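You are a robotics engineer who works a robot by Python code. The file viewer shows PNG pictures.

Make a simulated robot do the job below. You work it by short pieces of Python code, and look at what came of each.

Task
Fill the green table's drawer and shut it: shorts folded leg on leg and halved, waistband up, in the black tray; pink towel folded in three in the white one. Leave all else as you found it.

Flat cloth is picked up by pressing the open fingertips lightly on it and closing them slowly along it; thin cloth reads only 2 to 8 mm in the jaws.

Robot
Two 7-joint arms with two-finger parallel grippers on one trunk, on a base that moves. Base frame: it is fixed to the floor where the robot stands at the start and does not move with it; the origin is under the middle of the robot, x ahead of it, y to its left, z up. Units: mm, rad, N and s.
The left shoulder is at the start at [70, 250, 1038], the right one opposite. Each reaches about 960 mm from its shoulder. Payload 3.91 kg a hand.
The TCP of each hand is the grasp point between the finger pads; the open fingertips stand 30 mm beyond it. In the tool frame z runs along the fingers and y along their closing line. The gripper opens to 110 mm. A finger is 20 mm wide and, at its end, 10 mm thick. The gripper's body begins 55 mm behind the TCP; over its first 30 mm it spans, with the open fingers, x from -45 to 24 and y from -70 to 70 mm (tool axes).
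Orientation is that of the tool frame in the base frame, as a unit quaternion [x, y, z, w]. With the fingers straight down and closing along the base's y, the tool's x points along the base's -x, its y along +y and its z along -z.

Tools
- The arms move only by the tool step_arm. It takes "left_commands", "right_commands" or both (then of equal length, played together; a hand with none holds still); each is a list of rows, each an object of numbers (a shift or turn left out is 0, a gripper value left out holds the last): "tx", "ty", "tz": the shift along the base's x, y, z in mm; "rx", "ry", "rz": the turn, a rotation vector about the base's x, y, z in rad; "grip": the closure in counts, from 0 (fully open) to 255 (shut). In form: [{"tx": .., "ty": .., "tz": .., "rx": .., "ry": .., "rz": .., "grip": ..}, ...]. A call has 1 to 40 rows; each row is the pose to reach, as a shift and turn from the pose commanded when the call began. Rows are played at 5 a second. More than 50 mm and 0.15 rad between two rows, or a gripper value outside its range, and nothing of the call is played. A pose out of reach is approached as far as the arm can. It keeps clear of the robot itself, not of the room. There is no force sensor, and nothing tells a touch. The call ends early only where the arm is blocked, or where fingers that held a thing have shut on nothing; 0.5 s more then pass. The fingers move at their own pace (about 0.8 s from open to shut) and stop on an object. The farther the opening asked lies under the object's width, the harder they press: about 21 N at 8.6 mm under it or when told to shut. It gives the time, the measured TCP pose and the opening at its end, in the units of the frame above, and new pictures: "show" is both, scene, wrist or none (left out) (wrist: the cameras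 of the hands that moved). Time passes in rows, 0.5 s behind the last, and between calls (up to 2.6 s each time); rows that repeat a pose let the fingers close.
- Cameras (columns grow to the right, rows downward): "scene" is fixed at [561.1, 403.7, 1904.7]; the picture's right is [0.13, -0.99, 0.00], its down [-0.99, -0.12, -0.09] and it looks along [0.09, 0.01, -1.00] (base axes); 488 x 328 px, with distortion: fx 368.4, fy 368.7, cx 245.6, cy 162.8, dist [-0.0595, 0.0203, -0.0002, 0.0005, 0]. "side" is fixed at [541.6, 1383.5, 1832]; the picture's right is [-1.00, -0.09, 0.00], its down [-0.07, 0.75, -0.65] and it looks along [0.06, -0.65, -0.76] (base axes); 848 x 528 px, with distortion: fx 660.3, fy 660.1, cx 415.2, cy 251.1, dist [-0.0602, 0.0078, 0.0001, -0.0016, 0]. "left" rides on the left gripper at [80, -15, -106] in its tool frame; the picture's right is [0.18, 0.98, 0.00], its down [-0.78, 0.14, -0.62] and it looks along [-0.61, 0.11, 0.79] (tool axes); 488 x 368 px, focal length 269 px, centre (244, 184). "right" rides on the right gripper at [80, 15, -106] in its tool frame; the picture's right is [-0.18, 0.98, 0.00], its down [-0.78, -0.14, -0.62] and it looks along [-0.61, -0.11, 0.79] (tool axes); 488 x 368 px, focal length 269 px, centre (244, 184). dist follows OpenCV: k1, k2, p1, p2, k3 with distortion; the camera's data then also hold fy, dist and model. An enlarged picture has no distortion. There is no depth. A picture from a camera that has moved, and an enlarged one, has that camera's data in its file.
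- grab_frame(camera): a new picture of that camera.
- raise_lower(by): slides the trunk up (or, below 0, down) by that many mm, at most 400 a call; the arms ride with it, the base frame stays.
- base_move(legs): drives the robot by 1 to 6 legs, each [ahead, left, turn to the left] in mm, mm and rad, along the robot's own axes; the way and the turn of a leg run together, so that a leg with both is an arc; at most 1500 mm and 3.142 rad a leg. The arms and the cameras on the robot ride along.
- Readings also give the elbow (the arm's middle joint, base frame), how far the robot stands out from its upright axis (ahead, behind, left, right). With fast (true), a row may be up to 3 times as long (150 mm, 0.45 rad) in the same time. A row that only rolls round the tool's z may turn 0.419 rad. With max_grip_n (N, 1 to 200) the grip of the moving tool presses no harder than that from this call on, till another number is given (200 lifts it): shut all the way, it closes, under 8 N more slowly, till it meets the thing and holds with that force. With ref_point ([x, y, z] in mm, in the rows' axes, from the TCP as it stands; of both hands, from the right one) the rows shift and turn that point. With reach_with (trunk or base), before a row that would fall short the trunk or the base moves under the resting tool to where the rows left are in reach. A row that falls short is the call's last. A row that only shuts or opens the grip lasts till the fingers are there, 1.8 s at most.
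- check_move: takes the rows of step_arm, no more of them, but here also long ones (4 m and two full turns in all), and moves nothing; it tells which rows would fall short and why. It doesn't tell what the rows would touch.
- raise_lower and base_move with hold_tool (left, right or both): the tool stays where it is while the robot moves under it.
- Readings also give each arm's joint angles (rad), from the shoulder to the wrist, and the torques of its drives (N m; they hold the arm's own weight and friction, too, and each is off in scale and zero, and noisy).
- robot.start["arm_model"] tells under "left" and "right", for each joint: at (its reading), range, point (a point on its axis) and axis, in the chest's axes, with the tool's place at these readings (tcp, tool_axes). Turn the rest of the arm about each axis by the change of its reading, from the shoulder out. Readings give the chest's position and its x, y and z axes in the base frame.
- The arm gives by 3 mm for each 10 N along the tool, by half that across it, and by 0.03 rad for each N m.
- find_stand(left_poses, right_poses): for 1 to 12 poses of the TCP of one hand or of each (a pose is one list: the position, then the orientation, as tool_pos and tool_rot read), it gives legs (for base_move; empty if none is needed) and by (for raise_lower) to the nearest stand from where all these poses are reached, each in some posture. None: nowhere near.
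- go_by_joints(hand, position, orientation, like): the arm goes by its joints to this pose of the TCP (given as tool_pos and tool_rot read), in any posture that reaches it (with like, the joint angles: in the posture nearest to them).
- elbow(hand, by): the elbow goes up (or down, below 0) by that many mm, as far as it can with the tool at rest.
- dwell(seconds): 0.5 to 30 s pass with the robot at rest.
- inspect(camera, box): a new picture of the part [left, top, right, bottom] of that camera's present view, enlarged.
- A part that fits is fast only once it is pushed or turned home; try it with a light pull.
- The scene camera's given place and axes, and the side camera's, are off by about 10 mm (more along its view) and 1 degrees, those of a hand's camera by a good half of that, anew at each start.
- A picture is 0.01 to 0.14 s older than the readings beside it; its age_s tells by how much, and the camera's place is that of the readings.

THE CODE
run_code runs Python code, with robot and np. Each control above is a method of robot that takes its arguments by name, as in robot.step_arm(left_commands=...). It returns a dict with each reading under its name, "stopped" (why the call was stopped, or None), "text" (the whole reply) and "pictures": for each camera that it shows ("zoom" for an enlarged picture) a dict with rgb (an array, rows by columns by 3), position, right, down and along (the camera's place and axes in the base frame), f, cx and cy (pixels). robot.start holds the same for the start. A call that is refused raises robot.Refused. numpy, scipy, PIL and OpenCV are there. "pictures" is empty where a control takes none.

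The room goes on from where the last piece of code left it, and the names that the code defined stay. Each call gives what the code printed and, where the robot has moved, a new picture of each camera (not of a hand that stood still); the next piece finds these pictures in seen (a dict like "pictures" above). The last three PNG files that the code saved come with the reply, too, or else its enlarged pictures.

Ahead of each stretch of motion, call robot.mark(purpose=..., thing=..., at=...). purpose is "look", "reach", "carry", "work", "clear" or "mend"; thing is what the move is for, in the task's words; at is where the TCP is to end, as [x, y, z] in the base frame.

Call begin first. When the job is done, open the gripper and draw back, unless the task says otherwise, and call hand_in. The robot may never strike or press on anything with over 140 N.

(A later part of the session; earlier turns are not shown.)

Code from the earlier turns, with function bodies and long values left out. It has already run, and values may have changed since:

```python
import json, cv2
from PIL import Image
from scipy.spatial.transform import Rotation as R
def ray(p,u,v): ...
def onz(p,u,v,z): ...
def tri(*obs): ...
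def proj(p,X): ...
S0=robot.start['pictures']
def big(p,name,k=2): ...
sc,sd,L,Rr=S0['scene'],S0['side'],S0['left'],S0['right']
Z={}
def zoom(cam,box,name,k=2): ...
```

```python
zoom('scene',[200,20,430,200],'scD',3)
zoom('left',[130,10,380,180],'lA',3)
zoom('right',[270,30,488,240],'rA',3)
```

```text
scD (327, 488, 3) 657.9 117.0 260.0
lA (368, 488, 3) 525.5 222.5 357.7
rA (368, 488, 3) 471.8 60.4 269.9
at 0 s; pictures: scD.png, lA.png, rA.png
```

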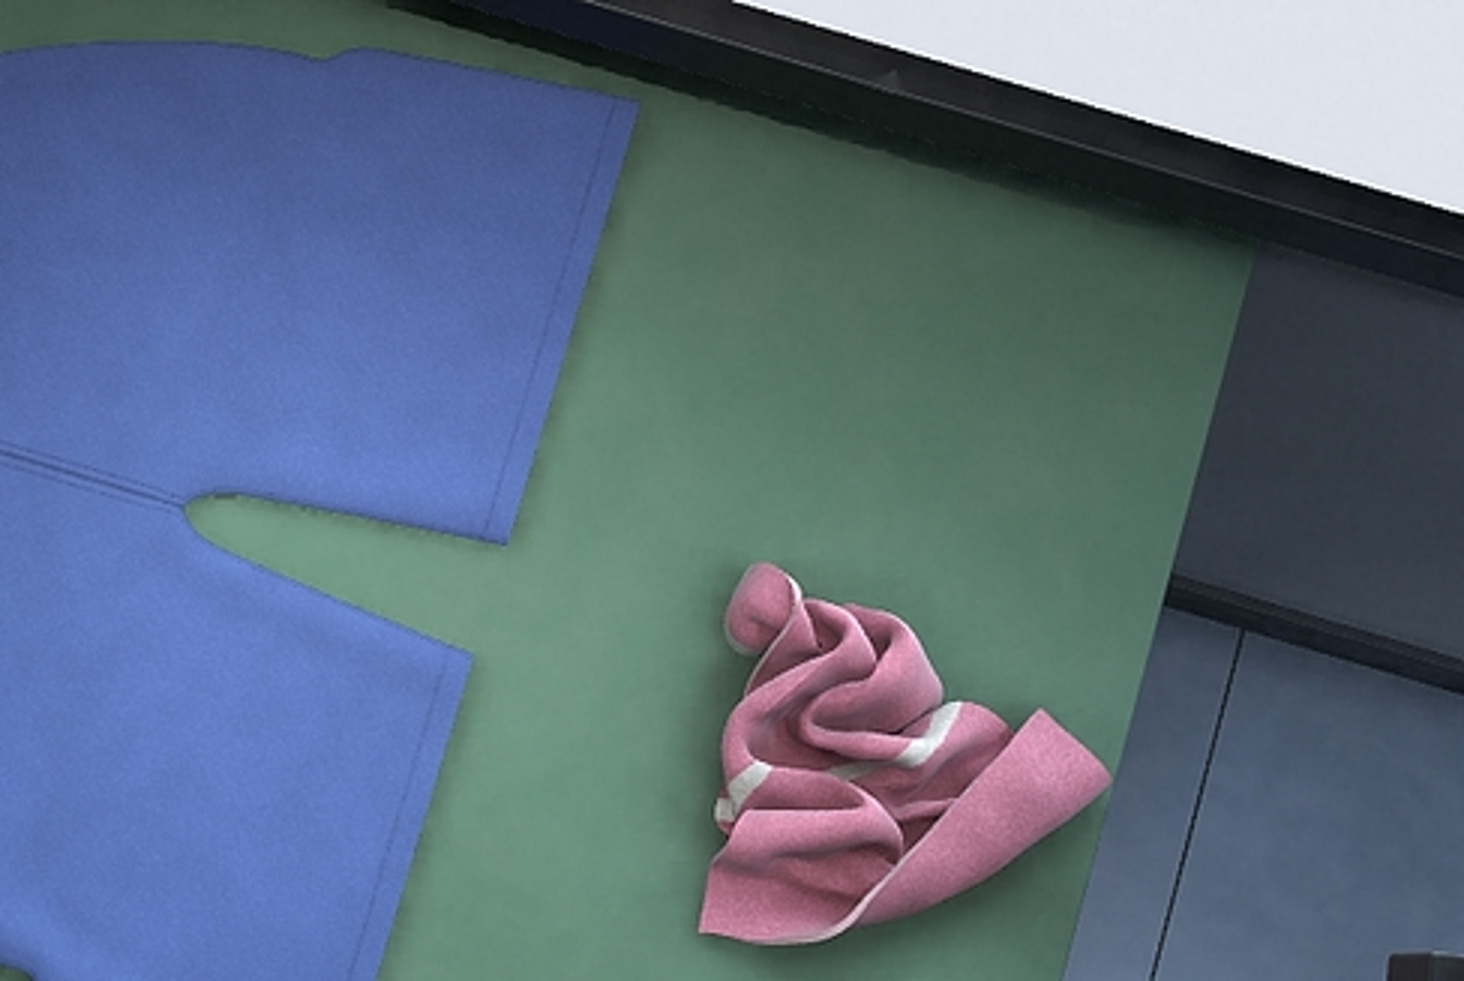

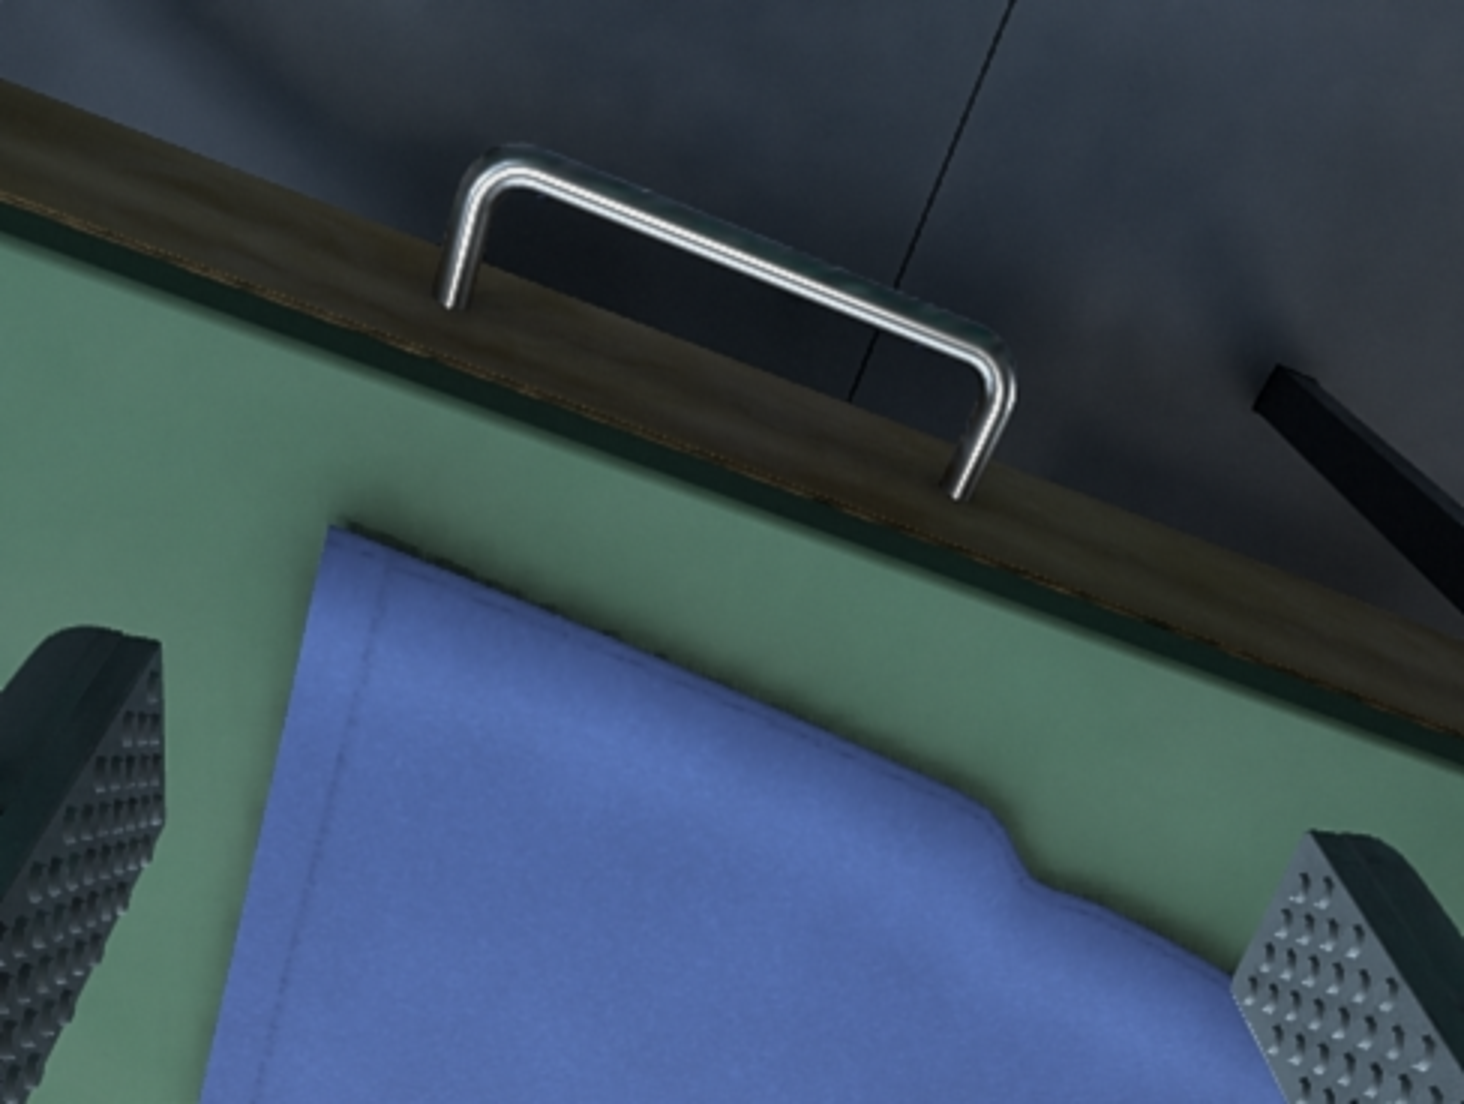

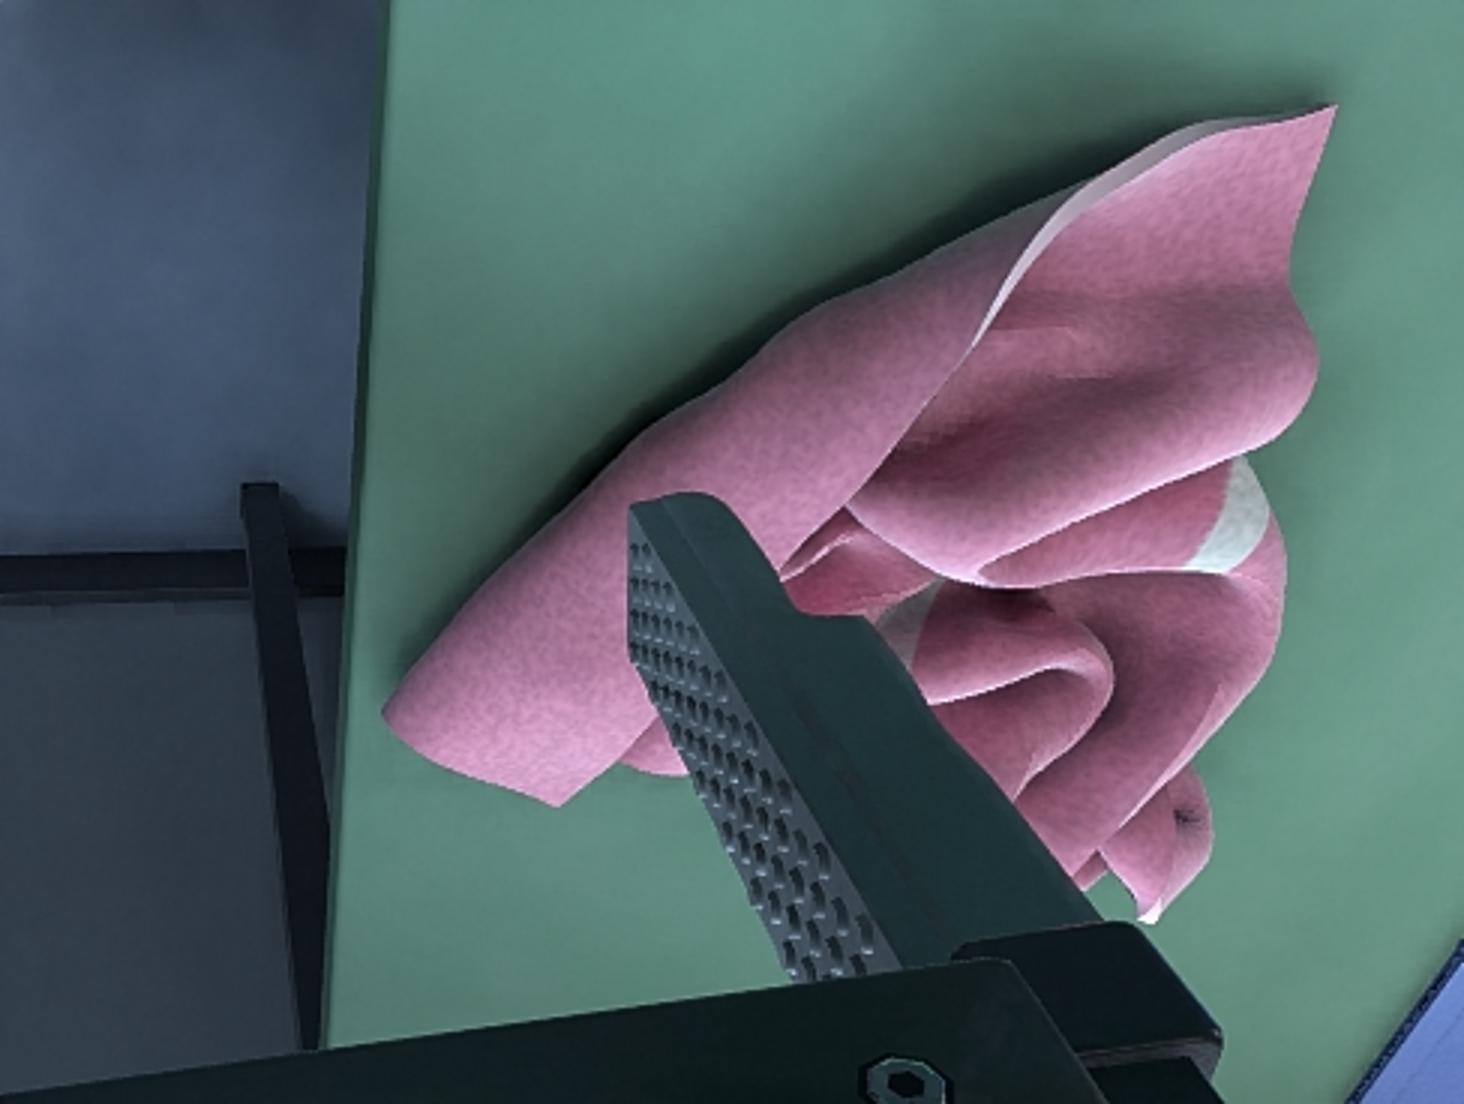

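```python
from scipy.optimize import least_squares
for c in S0: S0[c]['cam']=c
def toolT(rd,h): return np.array(rd[h+'_tool_pos'],float), R.from_quat(rd[h+'_tool_rot']).as_matrix()
CAL={c:np.zeros(6) for c in ['scene','side','left','right']}
def corr(p,cal=None,cam=None):
    cam=cam or p['cam']; c=(cal or CAL)[cam]
    M=np.array([p['right'],p['down'],p['along']],float).T
    U,_,Vt=np.linalg.svd(M); M=U@Vt
    q=dict(p); q['position']=np.array(p['position'],float)+M@c[:3]
    M2=M@R.from_rotvec(c[3:]).as_matrix()
    q['right'],q['down'],q['along']=M2[:,0],M2[:,1],M2[:,2]
    return q
K={'scA':3,'scB':3,'scC':3,'scD':3,'sdA':2,'sdB':2,'sdC':2,'lA':3,'rA':3}
def ob(n,u,v):
    if n in S0: return (S0[n],u,v)
    return (Z[n],(u+.5)/K[n]-.5,(v+.5)/K[n]-.5)
PTS={
'hemNO':[ob('scA',1042,376),ob('sdA',672,526),ob('lA',330,525)],
'hemNI':[ob('scD',472,655),ob('sdA',34,410)],
'hemFI':[ob('scD',508,545),ob('side',345.7,201.3)],
'hemFO':[ob('scD',639,102),ob('side',234.5,179)],
'seam':[ob('scC',792,428),ob('sdC',899,293)],
'wF':[ob('scC',795,107),ob('sdC',436,302)],
'wN':[ob('scC',592,689),ob('sdC',1260,515)],
'notch':[ob('scA',325,78),ob('sdA',550,838),ob('lA',992,812)],
'tNL':[ob('scC',426,904),ob('sdC',1585,748)],
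'wood':[ob('scC',472,643),ob('sdC',1180,718)],
'towA':[ob('scD',699,932),ob('sdA',390,200),ob('rA',1337,105)],
'towB':[ob('scD',1041,708),ob('sdB',794,630),ob('rA',558,806)],
'hR':[ob('scA',905,598),ob('sdA',800,705),ob('lA',497,170)],
'hL':[ob('scA',370,440),ob('sdA',748,952),ob('lA',992,360)],
'floor':[ob('scC',61,939),ob('side',543,496)],
}
pl,Rl=toolT(robot.start,'left'); pr,Rr_=toolT(robot.start,'right')
KNOWN=[(ob('sdA',878,419),pl+Rl@[0,63,30],2.5),(ob('scB',578,353),pr+Rr_@[0,63,30],2.5),(ob('sdB',1194,288),pr+Rr_@[0,63,30],2.5),
(ob('lA',161,641),pl+Rl@[10,-55,30],.7),(ob('lA',1310,831),pl+Rl@[10,55,30],.7),(ob('lA',1232,990),pl+Rl@[-10,55,30],.7),(ob('lA',165,828),pl+Rl@[-10,-55,30],.7),
(ob('rA',630,505),pr+Rr_@[10,55,30],.7),(ob('rA',630,660),pr+Rr_@[-10,55,30],.7),(ob('right',147,158),pr+Rr_@[10,-55,30],.7)]
cams=list(CAL)
def rres(o,X,cal):
    oo,d=ray(corr(o[0],cal),o[1],o[2]); v=X-oo; return v-d*(v@d)
def solve():
    names=list(PTS)
    X0=np.concatenate([np.zeros(24)]+[tri(*PTS[n])[0] for n in names])
    def f(x):
        cal={c:x[6*i:6*i+6]*[1,1,1,.001,.001,.001] for i,c in enumerate(cams)}
        r=[]
        for i,c in enumerate(cams):
            s=1 if i<2 else .55
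            r+=list(x[6*i:6*i+6]/(s*np.array([7,7,12,12,12,12])))
        for j,n in enumerate(names):
            X=x[24+3*j:27+3*j]
            for o in PTS[n]: r+=list(rres(o,X,cal)/(3 if n=='floor' else 1.2))
            if n=='floor': r.append(X[2]/2)
        for o,X,s in KNOWN: r+=list(rres(o,X,cal)/s)
        return np.array(r)
    s=least_squares(f,X0); x=s.x
    for i,c in enumerate(cams): CAL[c]=x[6*i:6*i+6]*[1,1,1,.001,.001,.001]; print(c,x[6*i:6*i+6])
    P={}
    for j,n in enumerate(names):
        P[n]=x[24+3*j:27+3*j]; print(n,P[n],[round(np.linalg.norm(rres(o,P[n],CAL)),1) for o in PTS[n]])
    print([rres(o,X,CAL) for o,X,s in KNOWN])
    return P
P=solve()
```

```text
scene [-416.5 -149.5  340.6 -189.   491.4  -20.1]
side [ 139.  -151.2  211.2  -85.  -118.    98.1]
left [  7.1  -7.5   4.  -82.2 -84.3 -26.3]
right [ 1.7  1.3 -7.3 30.   8.5 -1.6]
hemNO [495.2 382.4 788.7] [np.float64(10.5), np.float64(7.9), np.float64(3.1)]
hemNI [713.2 390.5 868.7] [np.float64(12.1), np.float64(12.1)]
hemFI [758.  401.8 902.4] [np.float64(11.7), np.float64(11.7)]
hemFO [ 884.4  479.5 1061.7] [np.float64(8.9), np.float64(8.9)]
seam [770.2 709.7 949.6] [np.float64(8.4), np.float64(8.4)]
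wF [ 849.4  761.6 1076.1] [np.float64(28.3), np.float64(28.3)]
wN [669.3 739.7 819.3] [np.float64(2.1), np.float64(2.1)]
notch [536.  528.8 800.3] [np.float64(16.1), np.float64(16.9), np.float64(5.8)]
tNL [561.4 777.9 677.3] [np.float64(0.8), np.float64(0.8)]
wood [690.3 792.3 780.8] [np.float64(17.3), np.float64(17.3)]
towA [604.4 187.6 769.9] [np.float64(6.4), np.float64(6.1), np.float64(1.2)]
towB [740.2  14.7 794.1] [np.float64(20.6), np.float64(22.9), np.float64(3.7)]
hR [443.9 396.6 725.4] [np.float64(13.1), np.float64(10.6), np.float64(5.1)]
hL [465.8 508.2 729. ] [np.float64(12.6), np.float64(4.2), np.float64(10.1)]
floor [419.1 810.3  22.8] [np.float64(152.1), np.float64(157.2)]
[array([  5.1,  29.7, -24. ]), array([  4.6, -18.2,  22.6]), array([ 30.1, -22.9,  34.5]), array([-1.3, -0.5, -0.6]), array([-1.2,  2.3,  0.4]), array([-0.8,  2. ,  0.3]), array([-1.5,  0.4, -1.3]), array([ 0.9, -0. ,  0.4]), array([ 1.1, -0.3,  0.6]), array([-0.6, -0.1, -0.3])]
at 0 s; pictures: none, as the robot has not moved
```

```python
del PTS['floor']
for c in CAL: CAL[c]=np.zeros(6)
for n in PTS: print(n,tri(*PTS[n]))
print([rres(o,X,CAL) for o,X,s in KNOWN])
P=solve()
```

```text
hemNO (array([466.2, 402.7, 781.8]), [6.2, 10.6, 5.4])
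hemNI (array([738.6, 357.4, 775.5]), [9.7, 9.7])
hemFI (array([806.3, 344.3, 775.5]), [8.7, 8.7])
hemFO (array([1076.9,  299.4,  781.5]), [9.8, 9.8])
seam (array([843.9, 757.3, 777. ]), [7.6, 7.6])
wF (array([1045.8,  784.1,  782.9]), [7.4, 7.4])
wN (array([667.7, 852.5, 781.3]), [7.1, 7.1])
notch (array([510.4, 564.3, 772.7]), [6.9, 10.4, 6.8])
tNL (array([526.1, 936. , 770.5]), [7.0, 7.0])
wood (array([689. , 936.7, 766. ]), [6.4, 6.4])
towA (array([605.2, 194.7, 755.7]), [11.7, 19.1, 19.0])
towB (array([751.7,  19.1, 782.1]), [12.5, 16.7, 15.8])
hR (array([405.8, 425.8, 700.2]), [6.2, 12.4, 8.5])
hL (array([426.3, 552.8, 691.8]), [6.6, 11.4, 9.3])
[array([24.5, -3.5, -0.5]), array([ 11.6, -11.5,   5. ]), array([31.3, -0.5,  1.3]), array([ 4.4, -4.4,  3.2]), array([ 6.1, -5. ,  0.1]), array([ 6.4, -5.4,  0.9]), array([ 4.3, -4.3,  3.8]), array([-3.5,  5.7, -0.4]), array([-2.7,  5.5, -0.4]), array([-3.9,  1. , -2.7])]
scene [ 5.4 -2.3  1.7  5.7  7.7 -3.4]
side [ -4.8  -0.9   1.7   1.4 -16.   -3.3]
left [-5.7  4.4  2.6  0.8 -3.1  1.3]
right [ 2.6 -3.2 -8.  -0.9  1.6  8.2]
hemNO [482.8 390.4 766.2] [np.float64(1.0), np.float64(0.8), np.float64(0.7)]
hemNI [761.2 344.  761.2] [np.float64(0.4), np.float64(0.4)]
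hemFI [830.2 331.  760.7] [np.float64(0.7), np.float64(0.7)]
hemFO [1107.5  285.5  764.4] [np.float64(0.4), np.float64(0.4)]
seam [865.  749.8 761.6] [np.float64(0.0), np.float64(0.0)]
wF [1070.5  778.7  766.8] [np.float64(0.4), np.float64(0.4)]
wN [685.2 844.5 765.9] [np.float64(0.2), np.float64(0.2)]
notch [526.2 556.4 762.2] [np.float64(0.7), np.float64(0.3), np.float64(0.6)]
tNL [541.3 927.6 754.5] [np.float64(0.8), np.float64(0.8)]
wood [706.4 929.9 749.5] [np.float64(0.2), np.float64(0.2)]
towA [617.8 193.1 759.7] [np.float64(0.7), np.float64(0.5), np.float64(0.4)]
towB [769.9  15.5 776.7] [np.float64(0.9), np.float64(0.4), np.float64(0.6)]
hR [421.  414.  684.6] [np.float64(0.4), np.float64(0.1), np.float64(0.5)]
hL [441.2 543.9 680.3] [np.float64(0.6), np.float64(0.1), np.float64(0.6)]
[array([-0.2, -0.7,  0.7]), array([ 1.2, -0.9,  0.4]), array([-0.3, -0.3,  0.5]), array([-0.2,  0. , -0.1]), array([-0.2, -0.1, -0.1]), array([ 0.4, -0.1,  0.2]), array([0.3, 0.1, 0.1]), array([0.1, 0.1, 0.1]), array([ 0.1, -0.1,  0.1]), array([-0.5,  0.1, -0.3])]
at 0 s; pictures: none, as the robot has not moved
```

```python
ZT=754.5
def W(o,z): return onz(corr(o[0]),o[1],o[2],z)
def T3(*obs): return tri(*[(corr(o[0]),o[1],o[2]) for o in obs])
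tNR=W(ob('scB',220,900),ZT); tNL=P['tNL']; print(tNR, np.linalg.norm(tNR-tNL))
ev=(tNL-tNR); ev[2]=0; ev/=np.linalg.norm(ev); eu=np.array([ev[1],-ev[0],0]); TH=np.arctan2(eu[1],eu[0]); print(eu*1000,TH)
O=(tNL+tNR)/2; O[2]=0
def tt(X): X=np.array(X,float)-O; return np.array([X@eu,X@ev,X[2]])
def bb(u,v,z): return O+u*eu+v*ev+np.array([0,0,z])
for n in P: print(n,tt(P[n]))
print('robot',tt([2.6,.4,0]),'L',tt(pl),'R',tt(pr))
print('far right',tt(W(ob('scD',1253,242),ZT)),tt(W(ob('sdB',222,494),ZT)))
print('far left',tt(W(ob('sdC',80,350),ZT)))
print('crotch',tt(W(ob('scC',1141,530),760)))
def top(p,name,z=None,u=(-60,760),v=(-520,520),k=1.4,grid=50,marks=()):
    z=ZT+5 if z is None else z
    q=corr(p)
    vs=np.arange(v[1],v[0],-1/k); us=np.arange(u[1],u[0],-1/k)
    V,U=np.meshgrid(vs,us)
    X=O[None,None]+U[...,None]*eu+V[...,None]*ev; X[...,2]=z
    d=X-q['position']; a=d@q['along']; x=d@q['right']/a; y=d@q['down']/a
    if q.get('dist') is not None:
        k1,k2,p1,p2,k3=q['dist']; r2=x*x+y*y; s=1+k1*r2+k2*r2*r2
        x,y=x*s+2*p1*x*y+p2*(r2+2*x*x), y*s+p1*(r2+2*y*y)+2*p2*x*y
    im=cv2.remap(q['rgb'],(q['cx']+q['f']*x).astype('f4'),(q['cy']+q.get('fy',q['f'])*y).astype('f4'),cv2.INTER_CUBIC)
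    ov=im.copy()
    for g in range(int(np.ceil(v[0]/grid))*grid,int(v[1])+1,grid):
        c=int(round((v[1]-g)*k)); cv2.line(ov,(c,0),(c,im.shape[0]),(255,255,255),1); cv2.putText(im,str(g),(c+2,12),0,.4,(255,255,0),1); cv2.putText(ov,str(g),(c+2,12),0,.4,(255,255,0),1)
    for g in range(int(np.ceil(u[0]/grid))*grid,int(u[1])+1,grid):
        c=int(round((u[1]-g)*k)); cv2.line(ov,(0,c),(im.shape[1],c),(255,255,255),1); cv2.putText(im,str(g),(2,c-2),0,.4,(255,255,0),1); cv2.putText(ov,str(g),(2,c-2),0,.4,(255,255,0),1)
    im=cv2.addWeighted(im,.8,ov,.2,0)
    for m in marks: cv2.circle(im,(int((v[1]-m[1])*k),int((u[1]-m[0])*k)),4,(255,0,0),1)
    Image.fromarray(im).save(name+'.png'); return im
top(S0['scene'],'top'); top(S0['side'],'top2')
zoom('side',[560,0,848,380],'sdE')
```

```text
[387.4  19.6 754.5] 920.8526182681245
[ 985.9 -167.1    0. ] -0.1678696005235512
hemNO [ 32.1 -78.9 766.2]
hemNI [314.4 -78.2 761.2]
hemFI [384.6 -79.5 760.7]
hemFO [665.6 -78.  764.4]
seam [348.8 339.2 761.6]
wF [546.7 402.1 766.8]
wN [155.8 402.6 765.9]
notch [ 47.2  92.  762.2]
tNL [  0.  460.4 754.5]
wood [162.4 490.3 749.5]
towA [ 198.2 -250.9  759.7]
towB [ 377.8 -400.6  776.7]
hR [-32.8 -66.  684.6]
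hL [-34.5  65.5 680.3]
robot [-376.2 -543.7    0. ] L [ -36.   -14.3 1007.7] R [ 213.8 -511.6  988.4]
far right [ 695.9 -457.1  754.5] [ 697.9 -459.1  754.5]
far left [697.4 461.8 754.5]
crotch [351.2 111.3 760. ]
sdE (527, 848, 3) 883.5 226.5 348.8
at 0 s; pictures: top.png, top2.png, sdE.png
```

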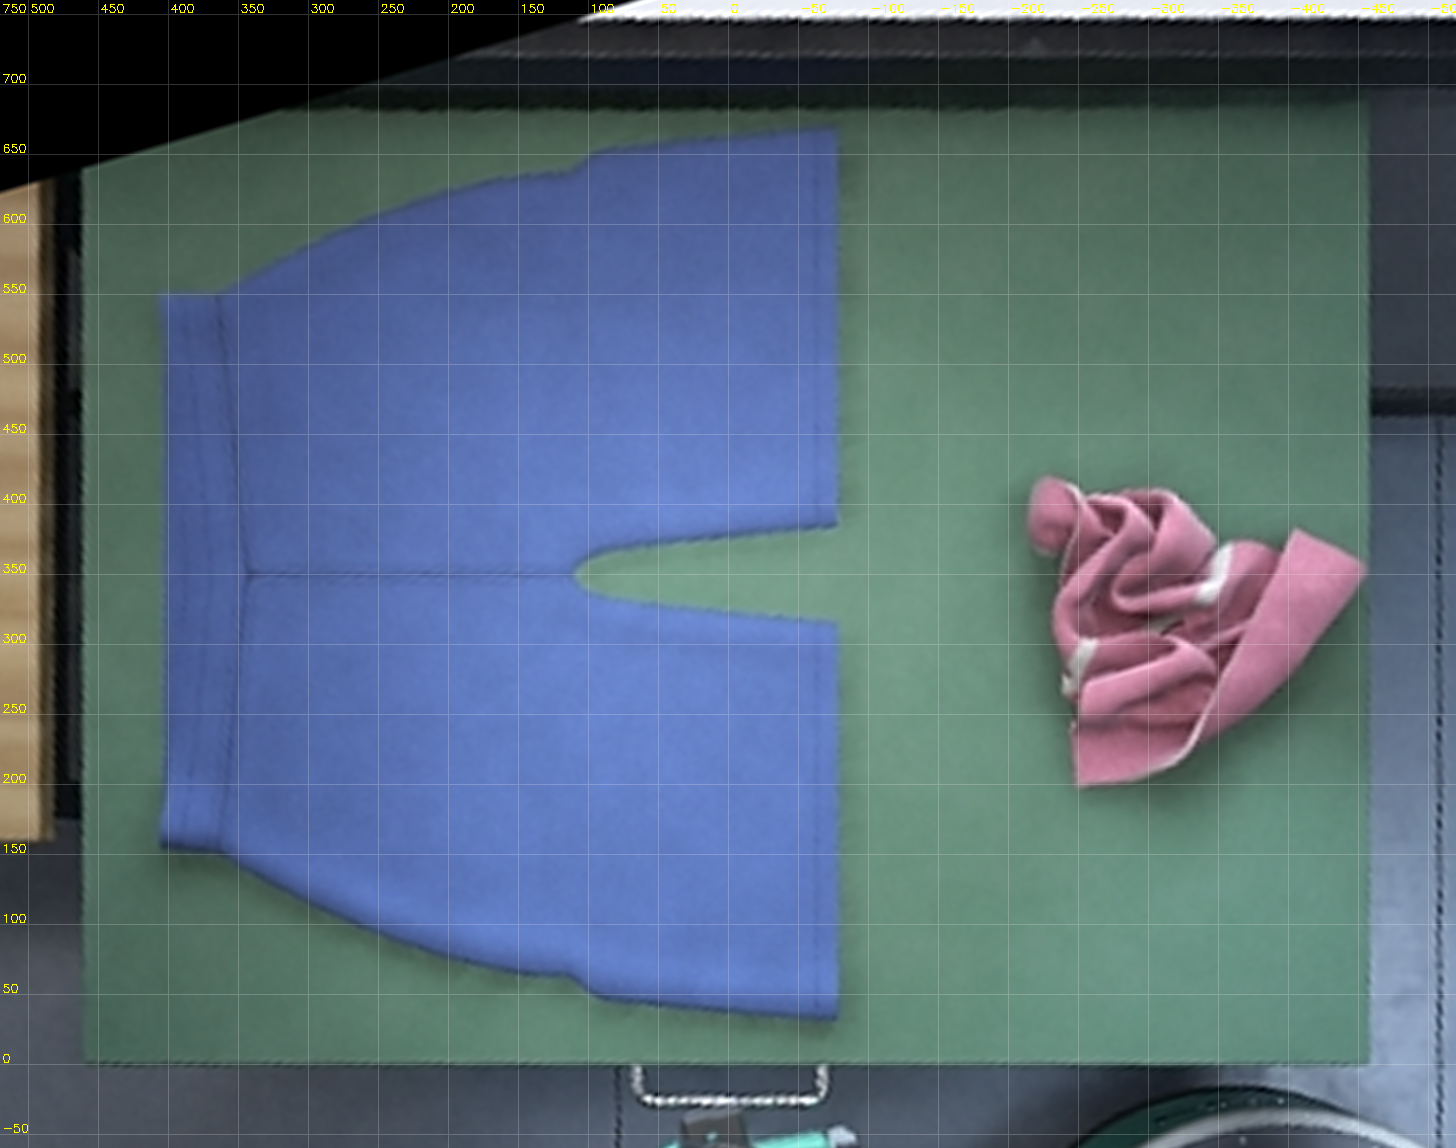

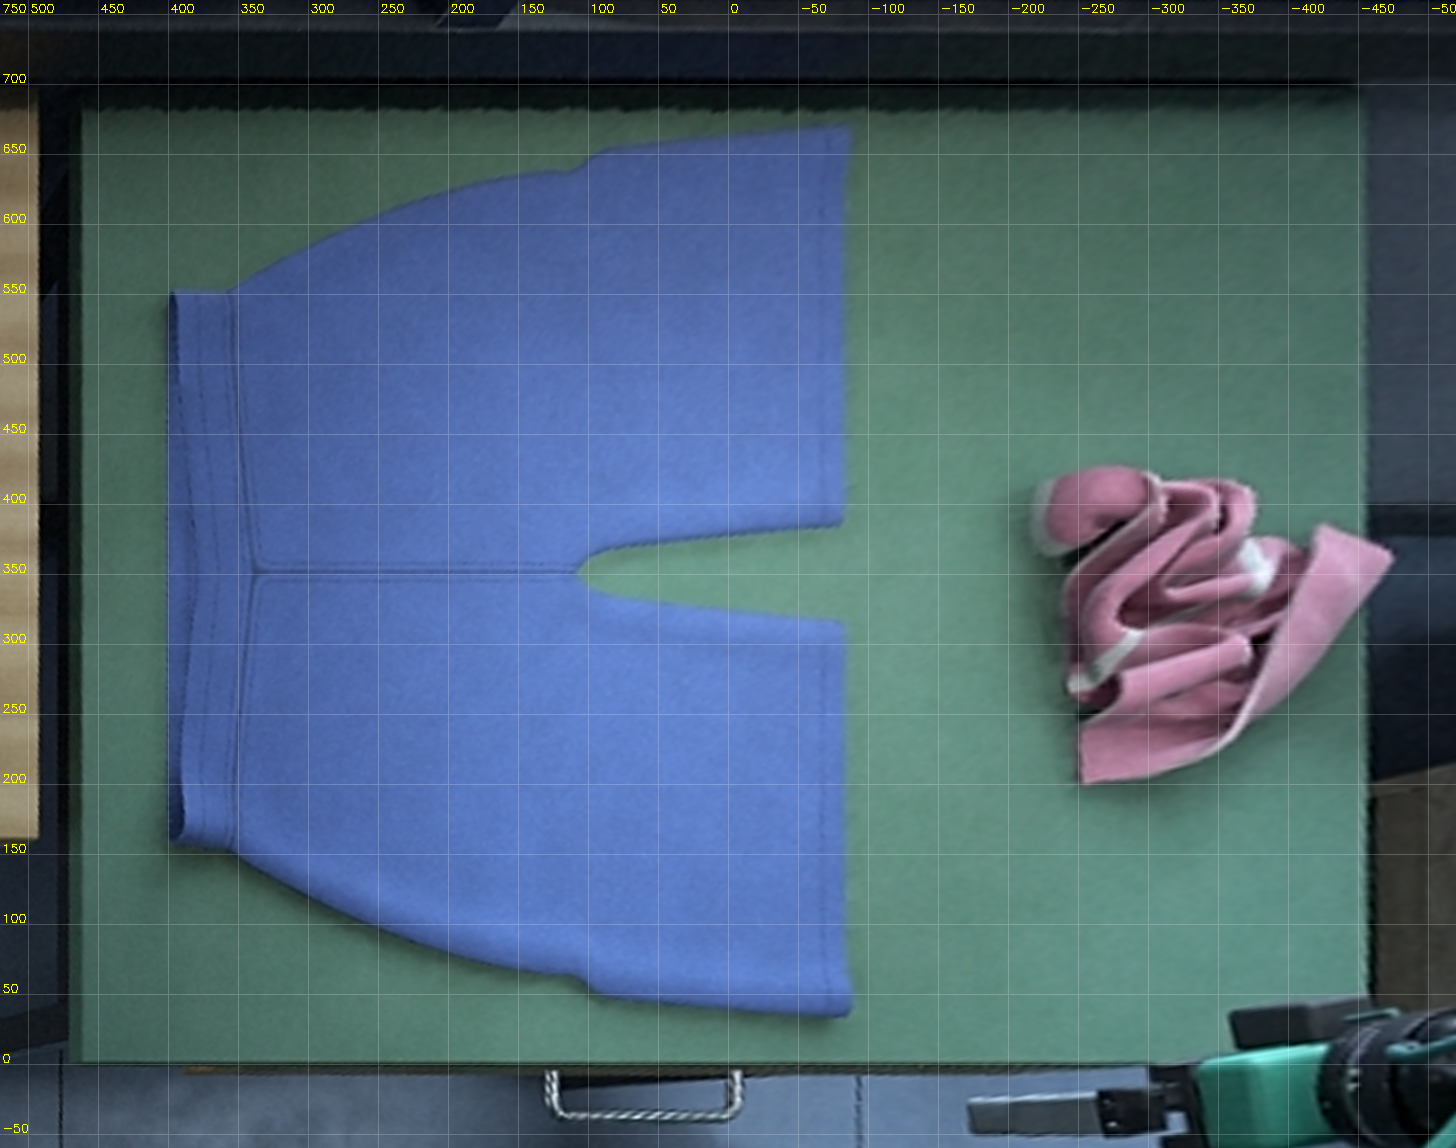

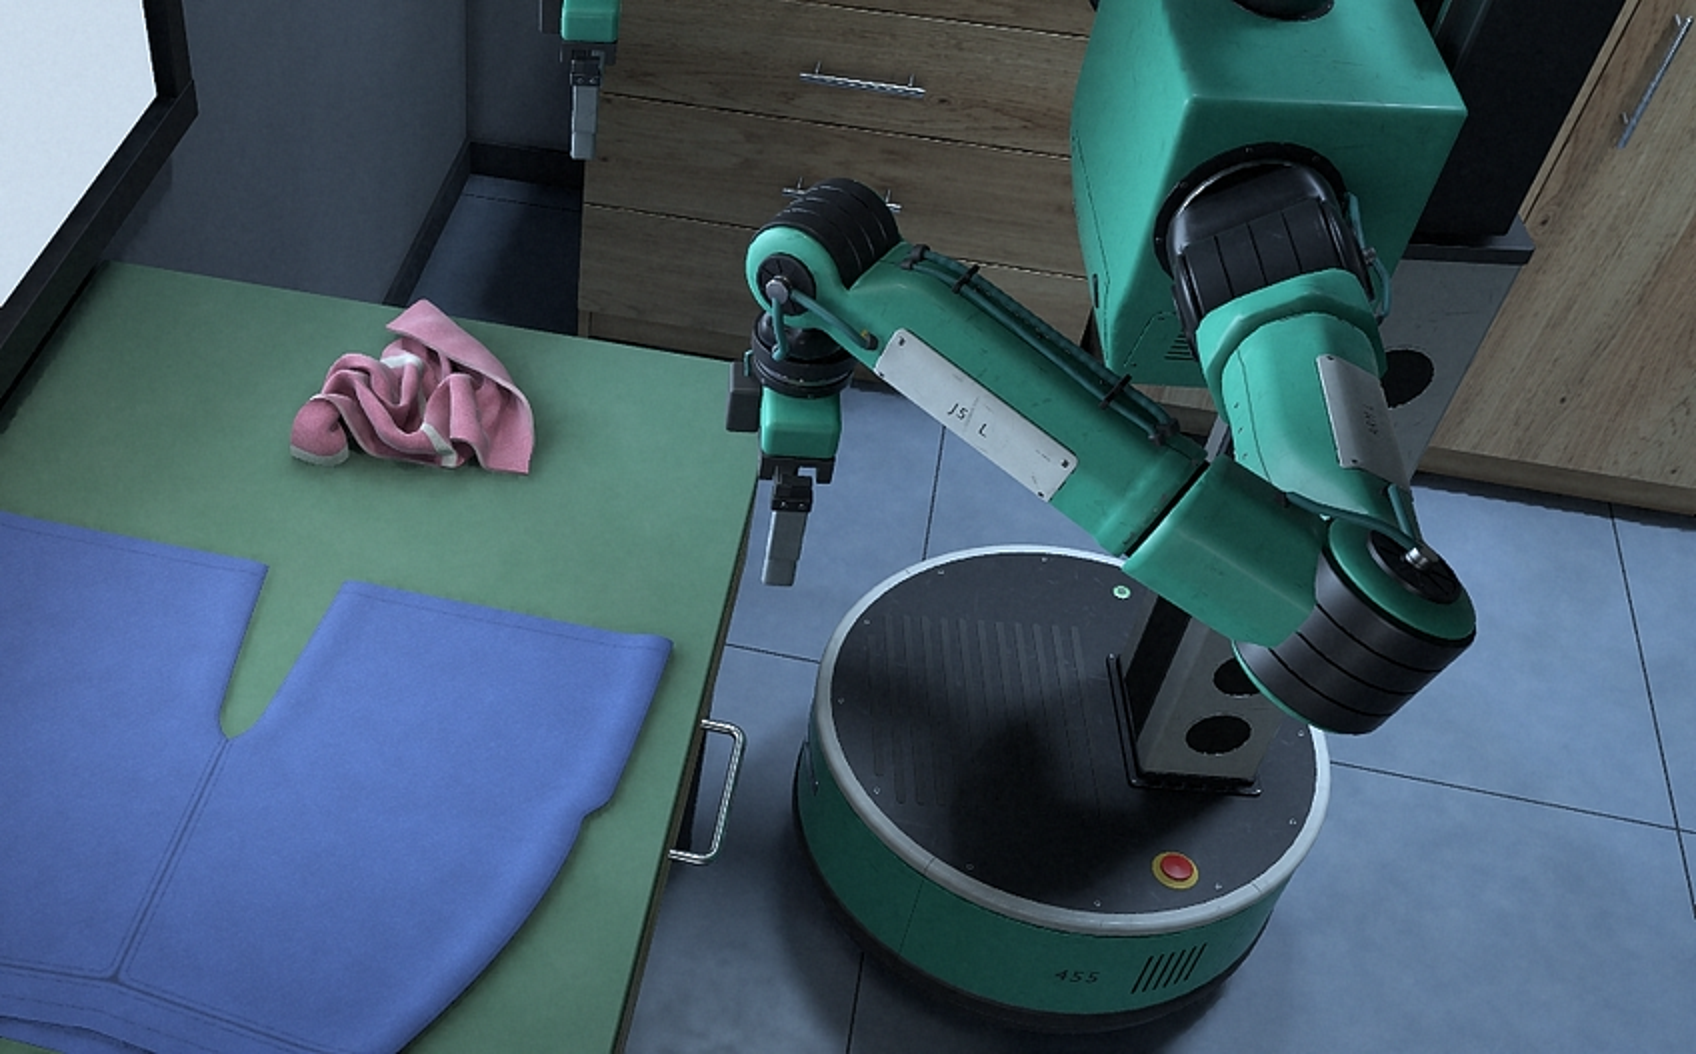

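```python
zoom('scene',[420,40,488,100],'scF',3); K['scF']=3
zoom('side',[240,0,360,110],'sdF',2); K['sdF']=2
zoom('side',[0,180,260,420],'sdG',2); K['sdG']=2
```

```text
scF (327, 488, 3) 1934.6 -861.1 661.5
sdF (527, 848, 3) 3084.7 966.9 1187.8
sdG (527, 848, 3) 1413.9 994.4 155.7
at 0 s; pictures: scF.png, sdF.png, sdG.png
```

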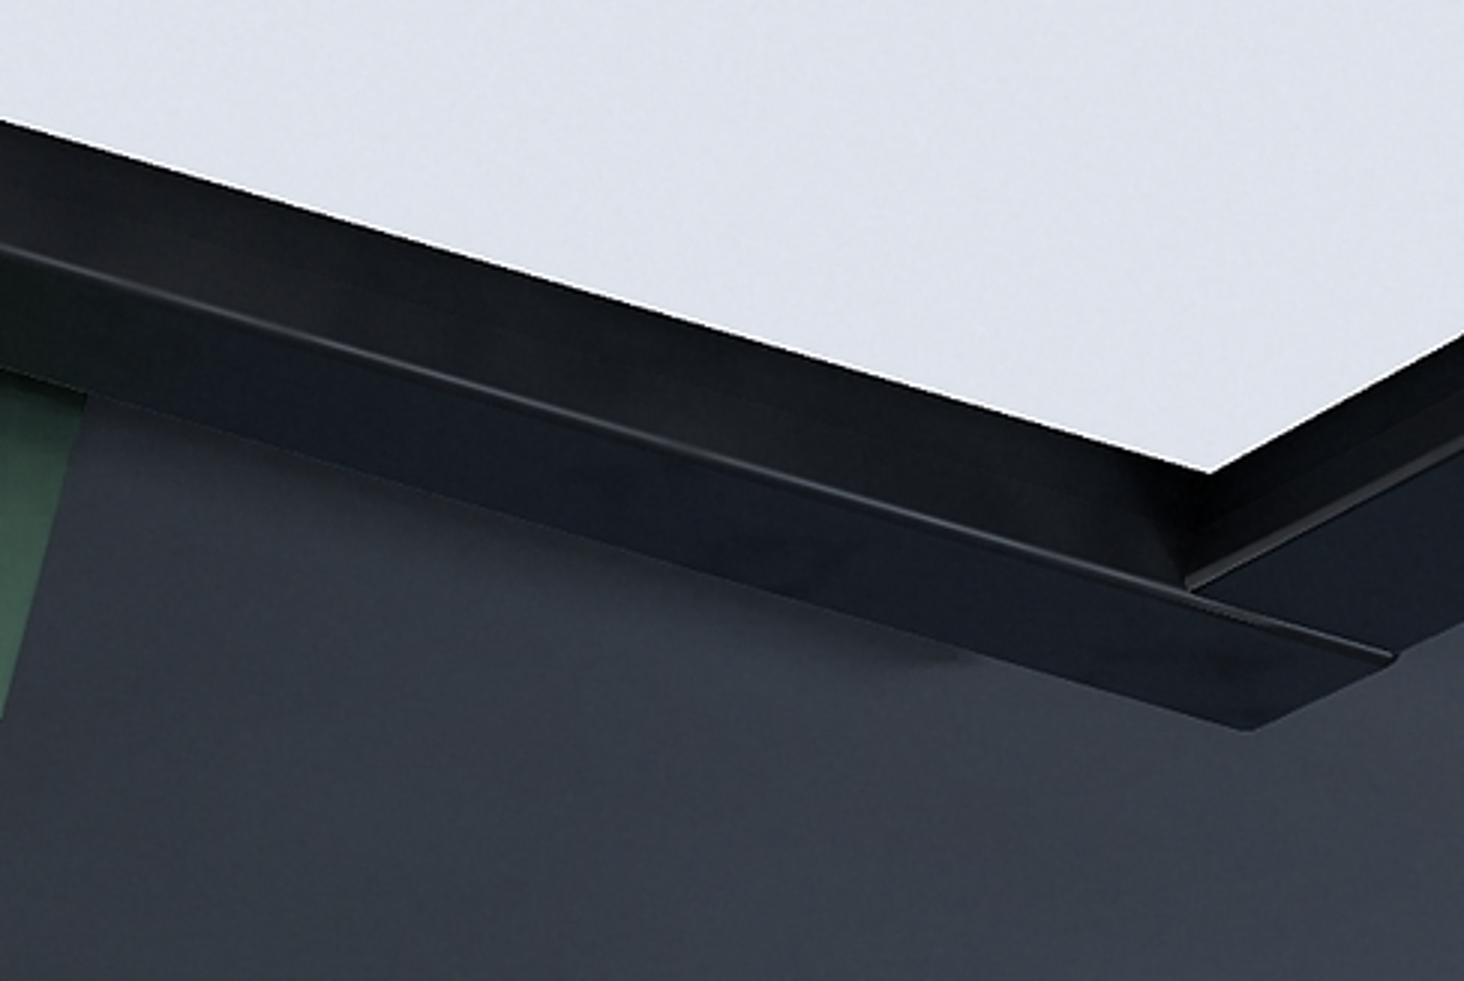

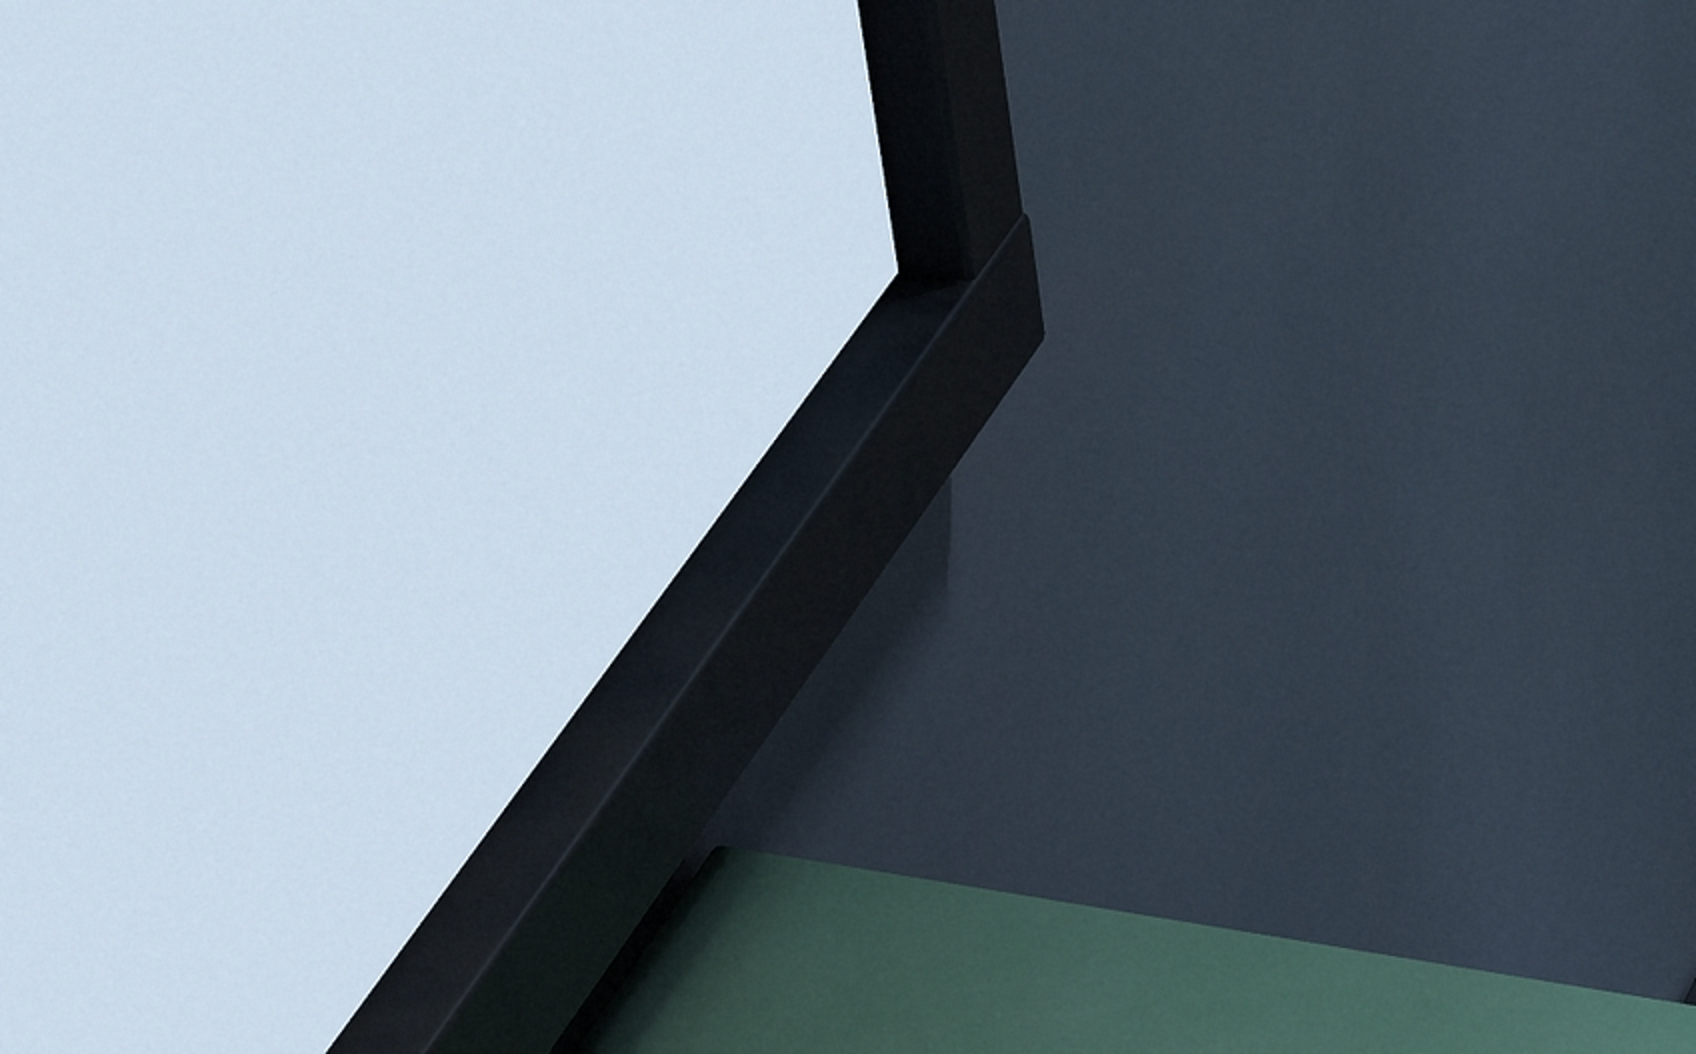

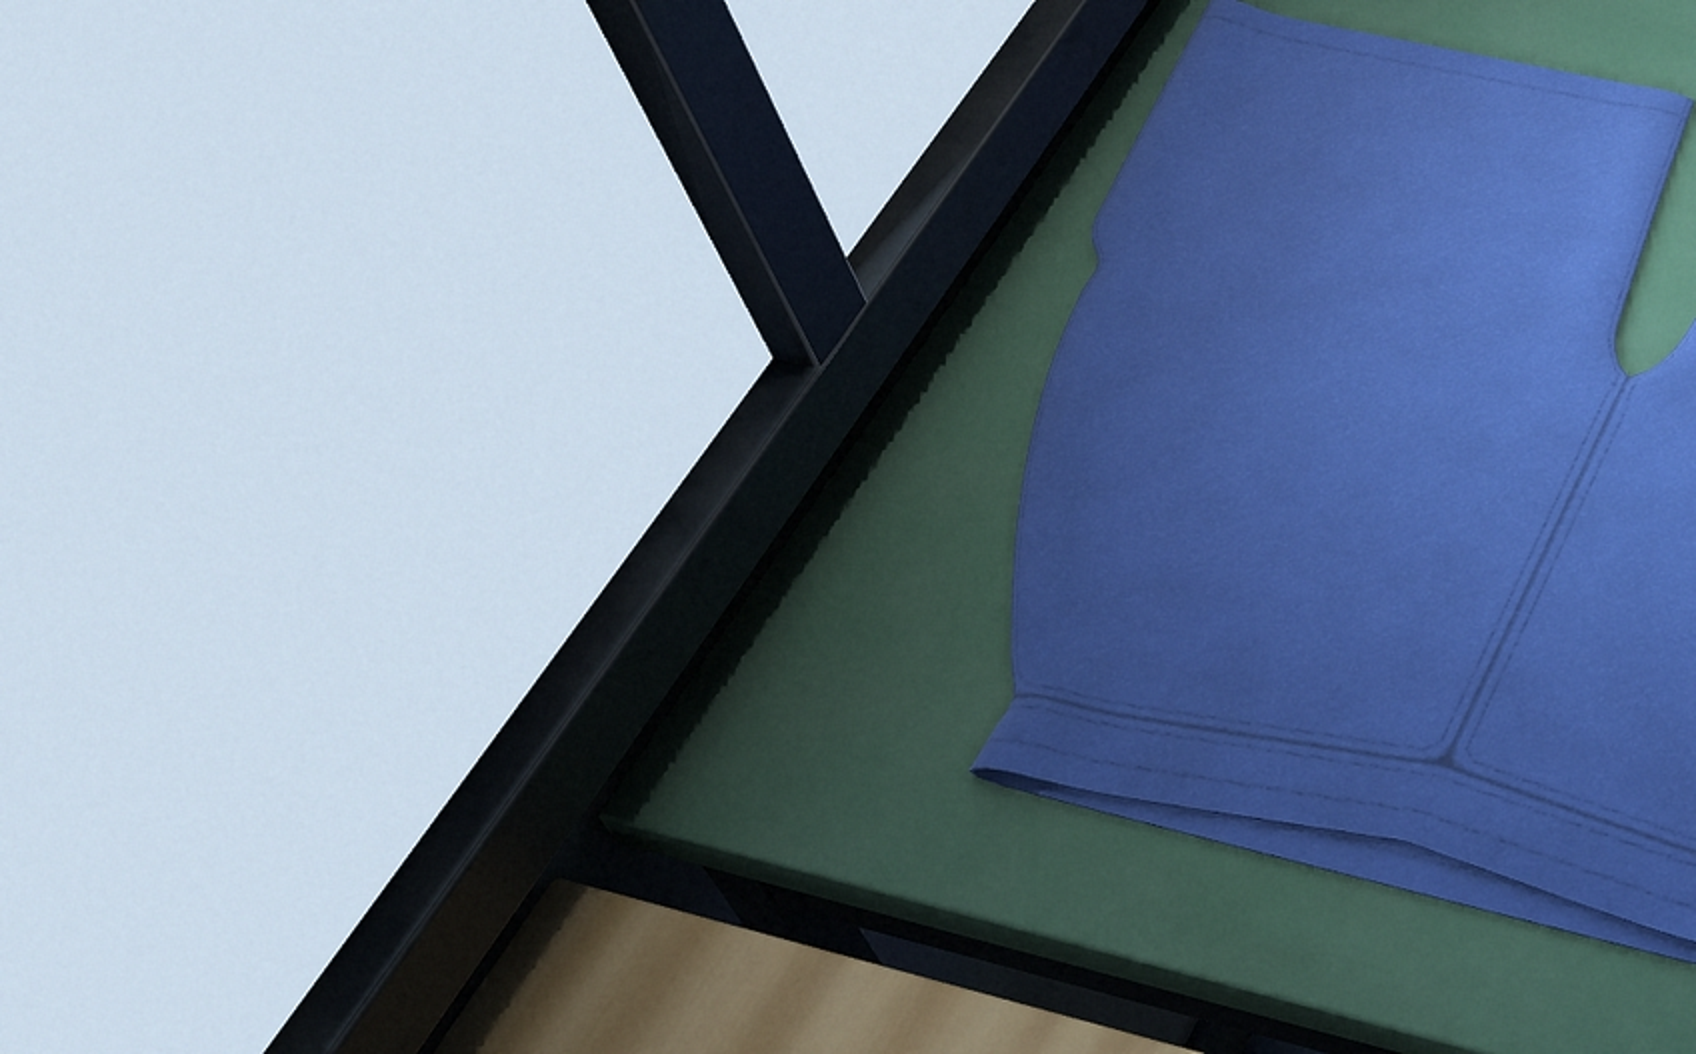

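```python
for a,b in [((1396,657),(1026,214)),((1250,732),(1045,337)),((1210,473),(898,272))]:
    X,e=T3(ob('scF',*a),ob('sdF',*b)); print(tt(X),e)
K['sdE']=2
def onplane(o,n,c):
    oo,d=ray(corr(o[0]),o[1],o[2]); n=np.array(n,float); return oo+d*(c-oo@n)/(d@n)
for px in [(1186,98),(1466,110),(1113,372),(1137,768),(1255,772),(1530,250)]:
    print(px,[onplane(ob('sdE',*px),[0,1,0],y) for y in (60,150)])
print(onplane(ob('sdC',1640,588),eu,O@eu-2),tt(onplane(ob('sdC',1640,588),eu,O@eu-2)))
for px in [(451,305),(958,497)]:
    print(tt(onplane(ob('lA',*px),[0,0,1],683)))
for px in [(0,80),(1463,640),(0,195),(1463,735)]:
    print(tt(onplane(ob('lA',*px),eu,O@eu+2)))
```

```text
[ 680.  -684.5  834.6] [1.0, 1.0]
[ 679.1 -684.8  792.8] [0.8, 0.8]
[ 704.4 -641.6  835.7] [0.7, 0.7]
(1186, 98) [array([ 115.5,   60. , 1079.4]), array([ 144.8,  150. , 1130.6])]
(1466, 110) [array([ -96.8,   60. , 1080.4]), array([ -53. ,  150. , 1131.5])]
(1113, 372) [array([ 99.4,  60. , 808.1]), array([129.8, 150. , 877.7])]
(1137, 768) [array([-74.6,  60. , 255.2]), array([-32.3, 150. , 362.4])]
(1255, 772) [array([-201.7,   60. ,  263.8]), array([-150.8,  150. ,  370.5])]
(1530, 250) [array([-197.7,   60. ,  958. ]), array([-147. ,  150. , 1017.4])]
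[520.3 816.  673.2] [ -2.  346.9 673.2]
[  0.  -69.3 683. ]
[ -0.5  71.5 683. ]
[   2.  -199.1  624.3]
[  2.  268.5 611.9]
[   2.  -165.6  724.7]
[  2.  219.6 717.2]
at 0 s; pictures: none, as the robot has not moved
```

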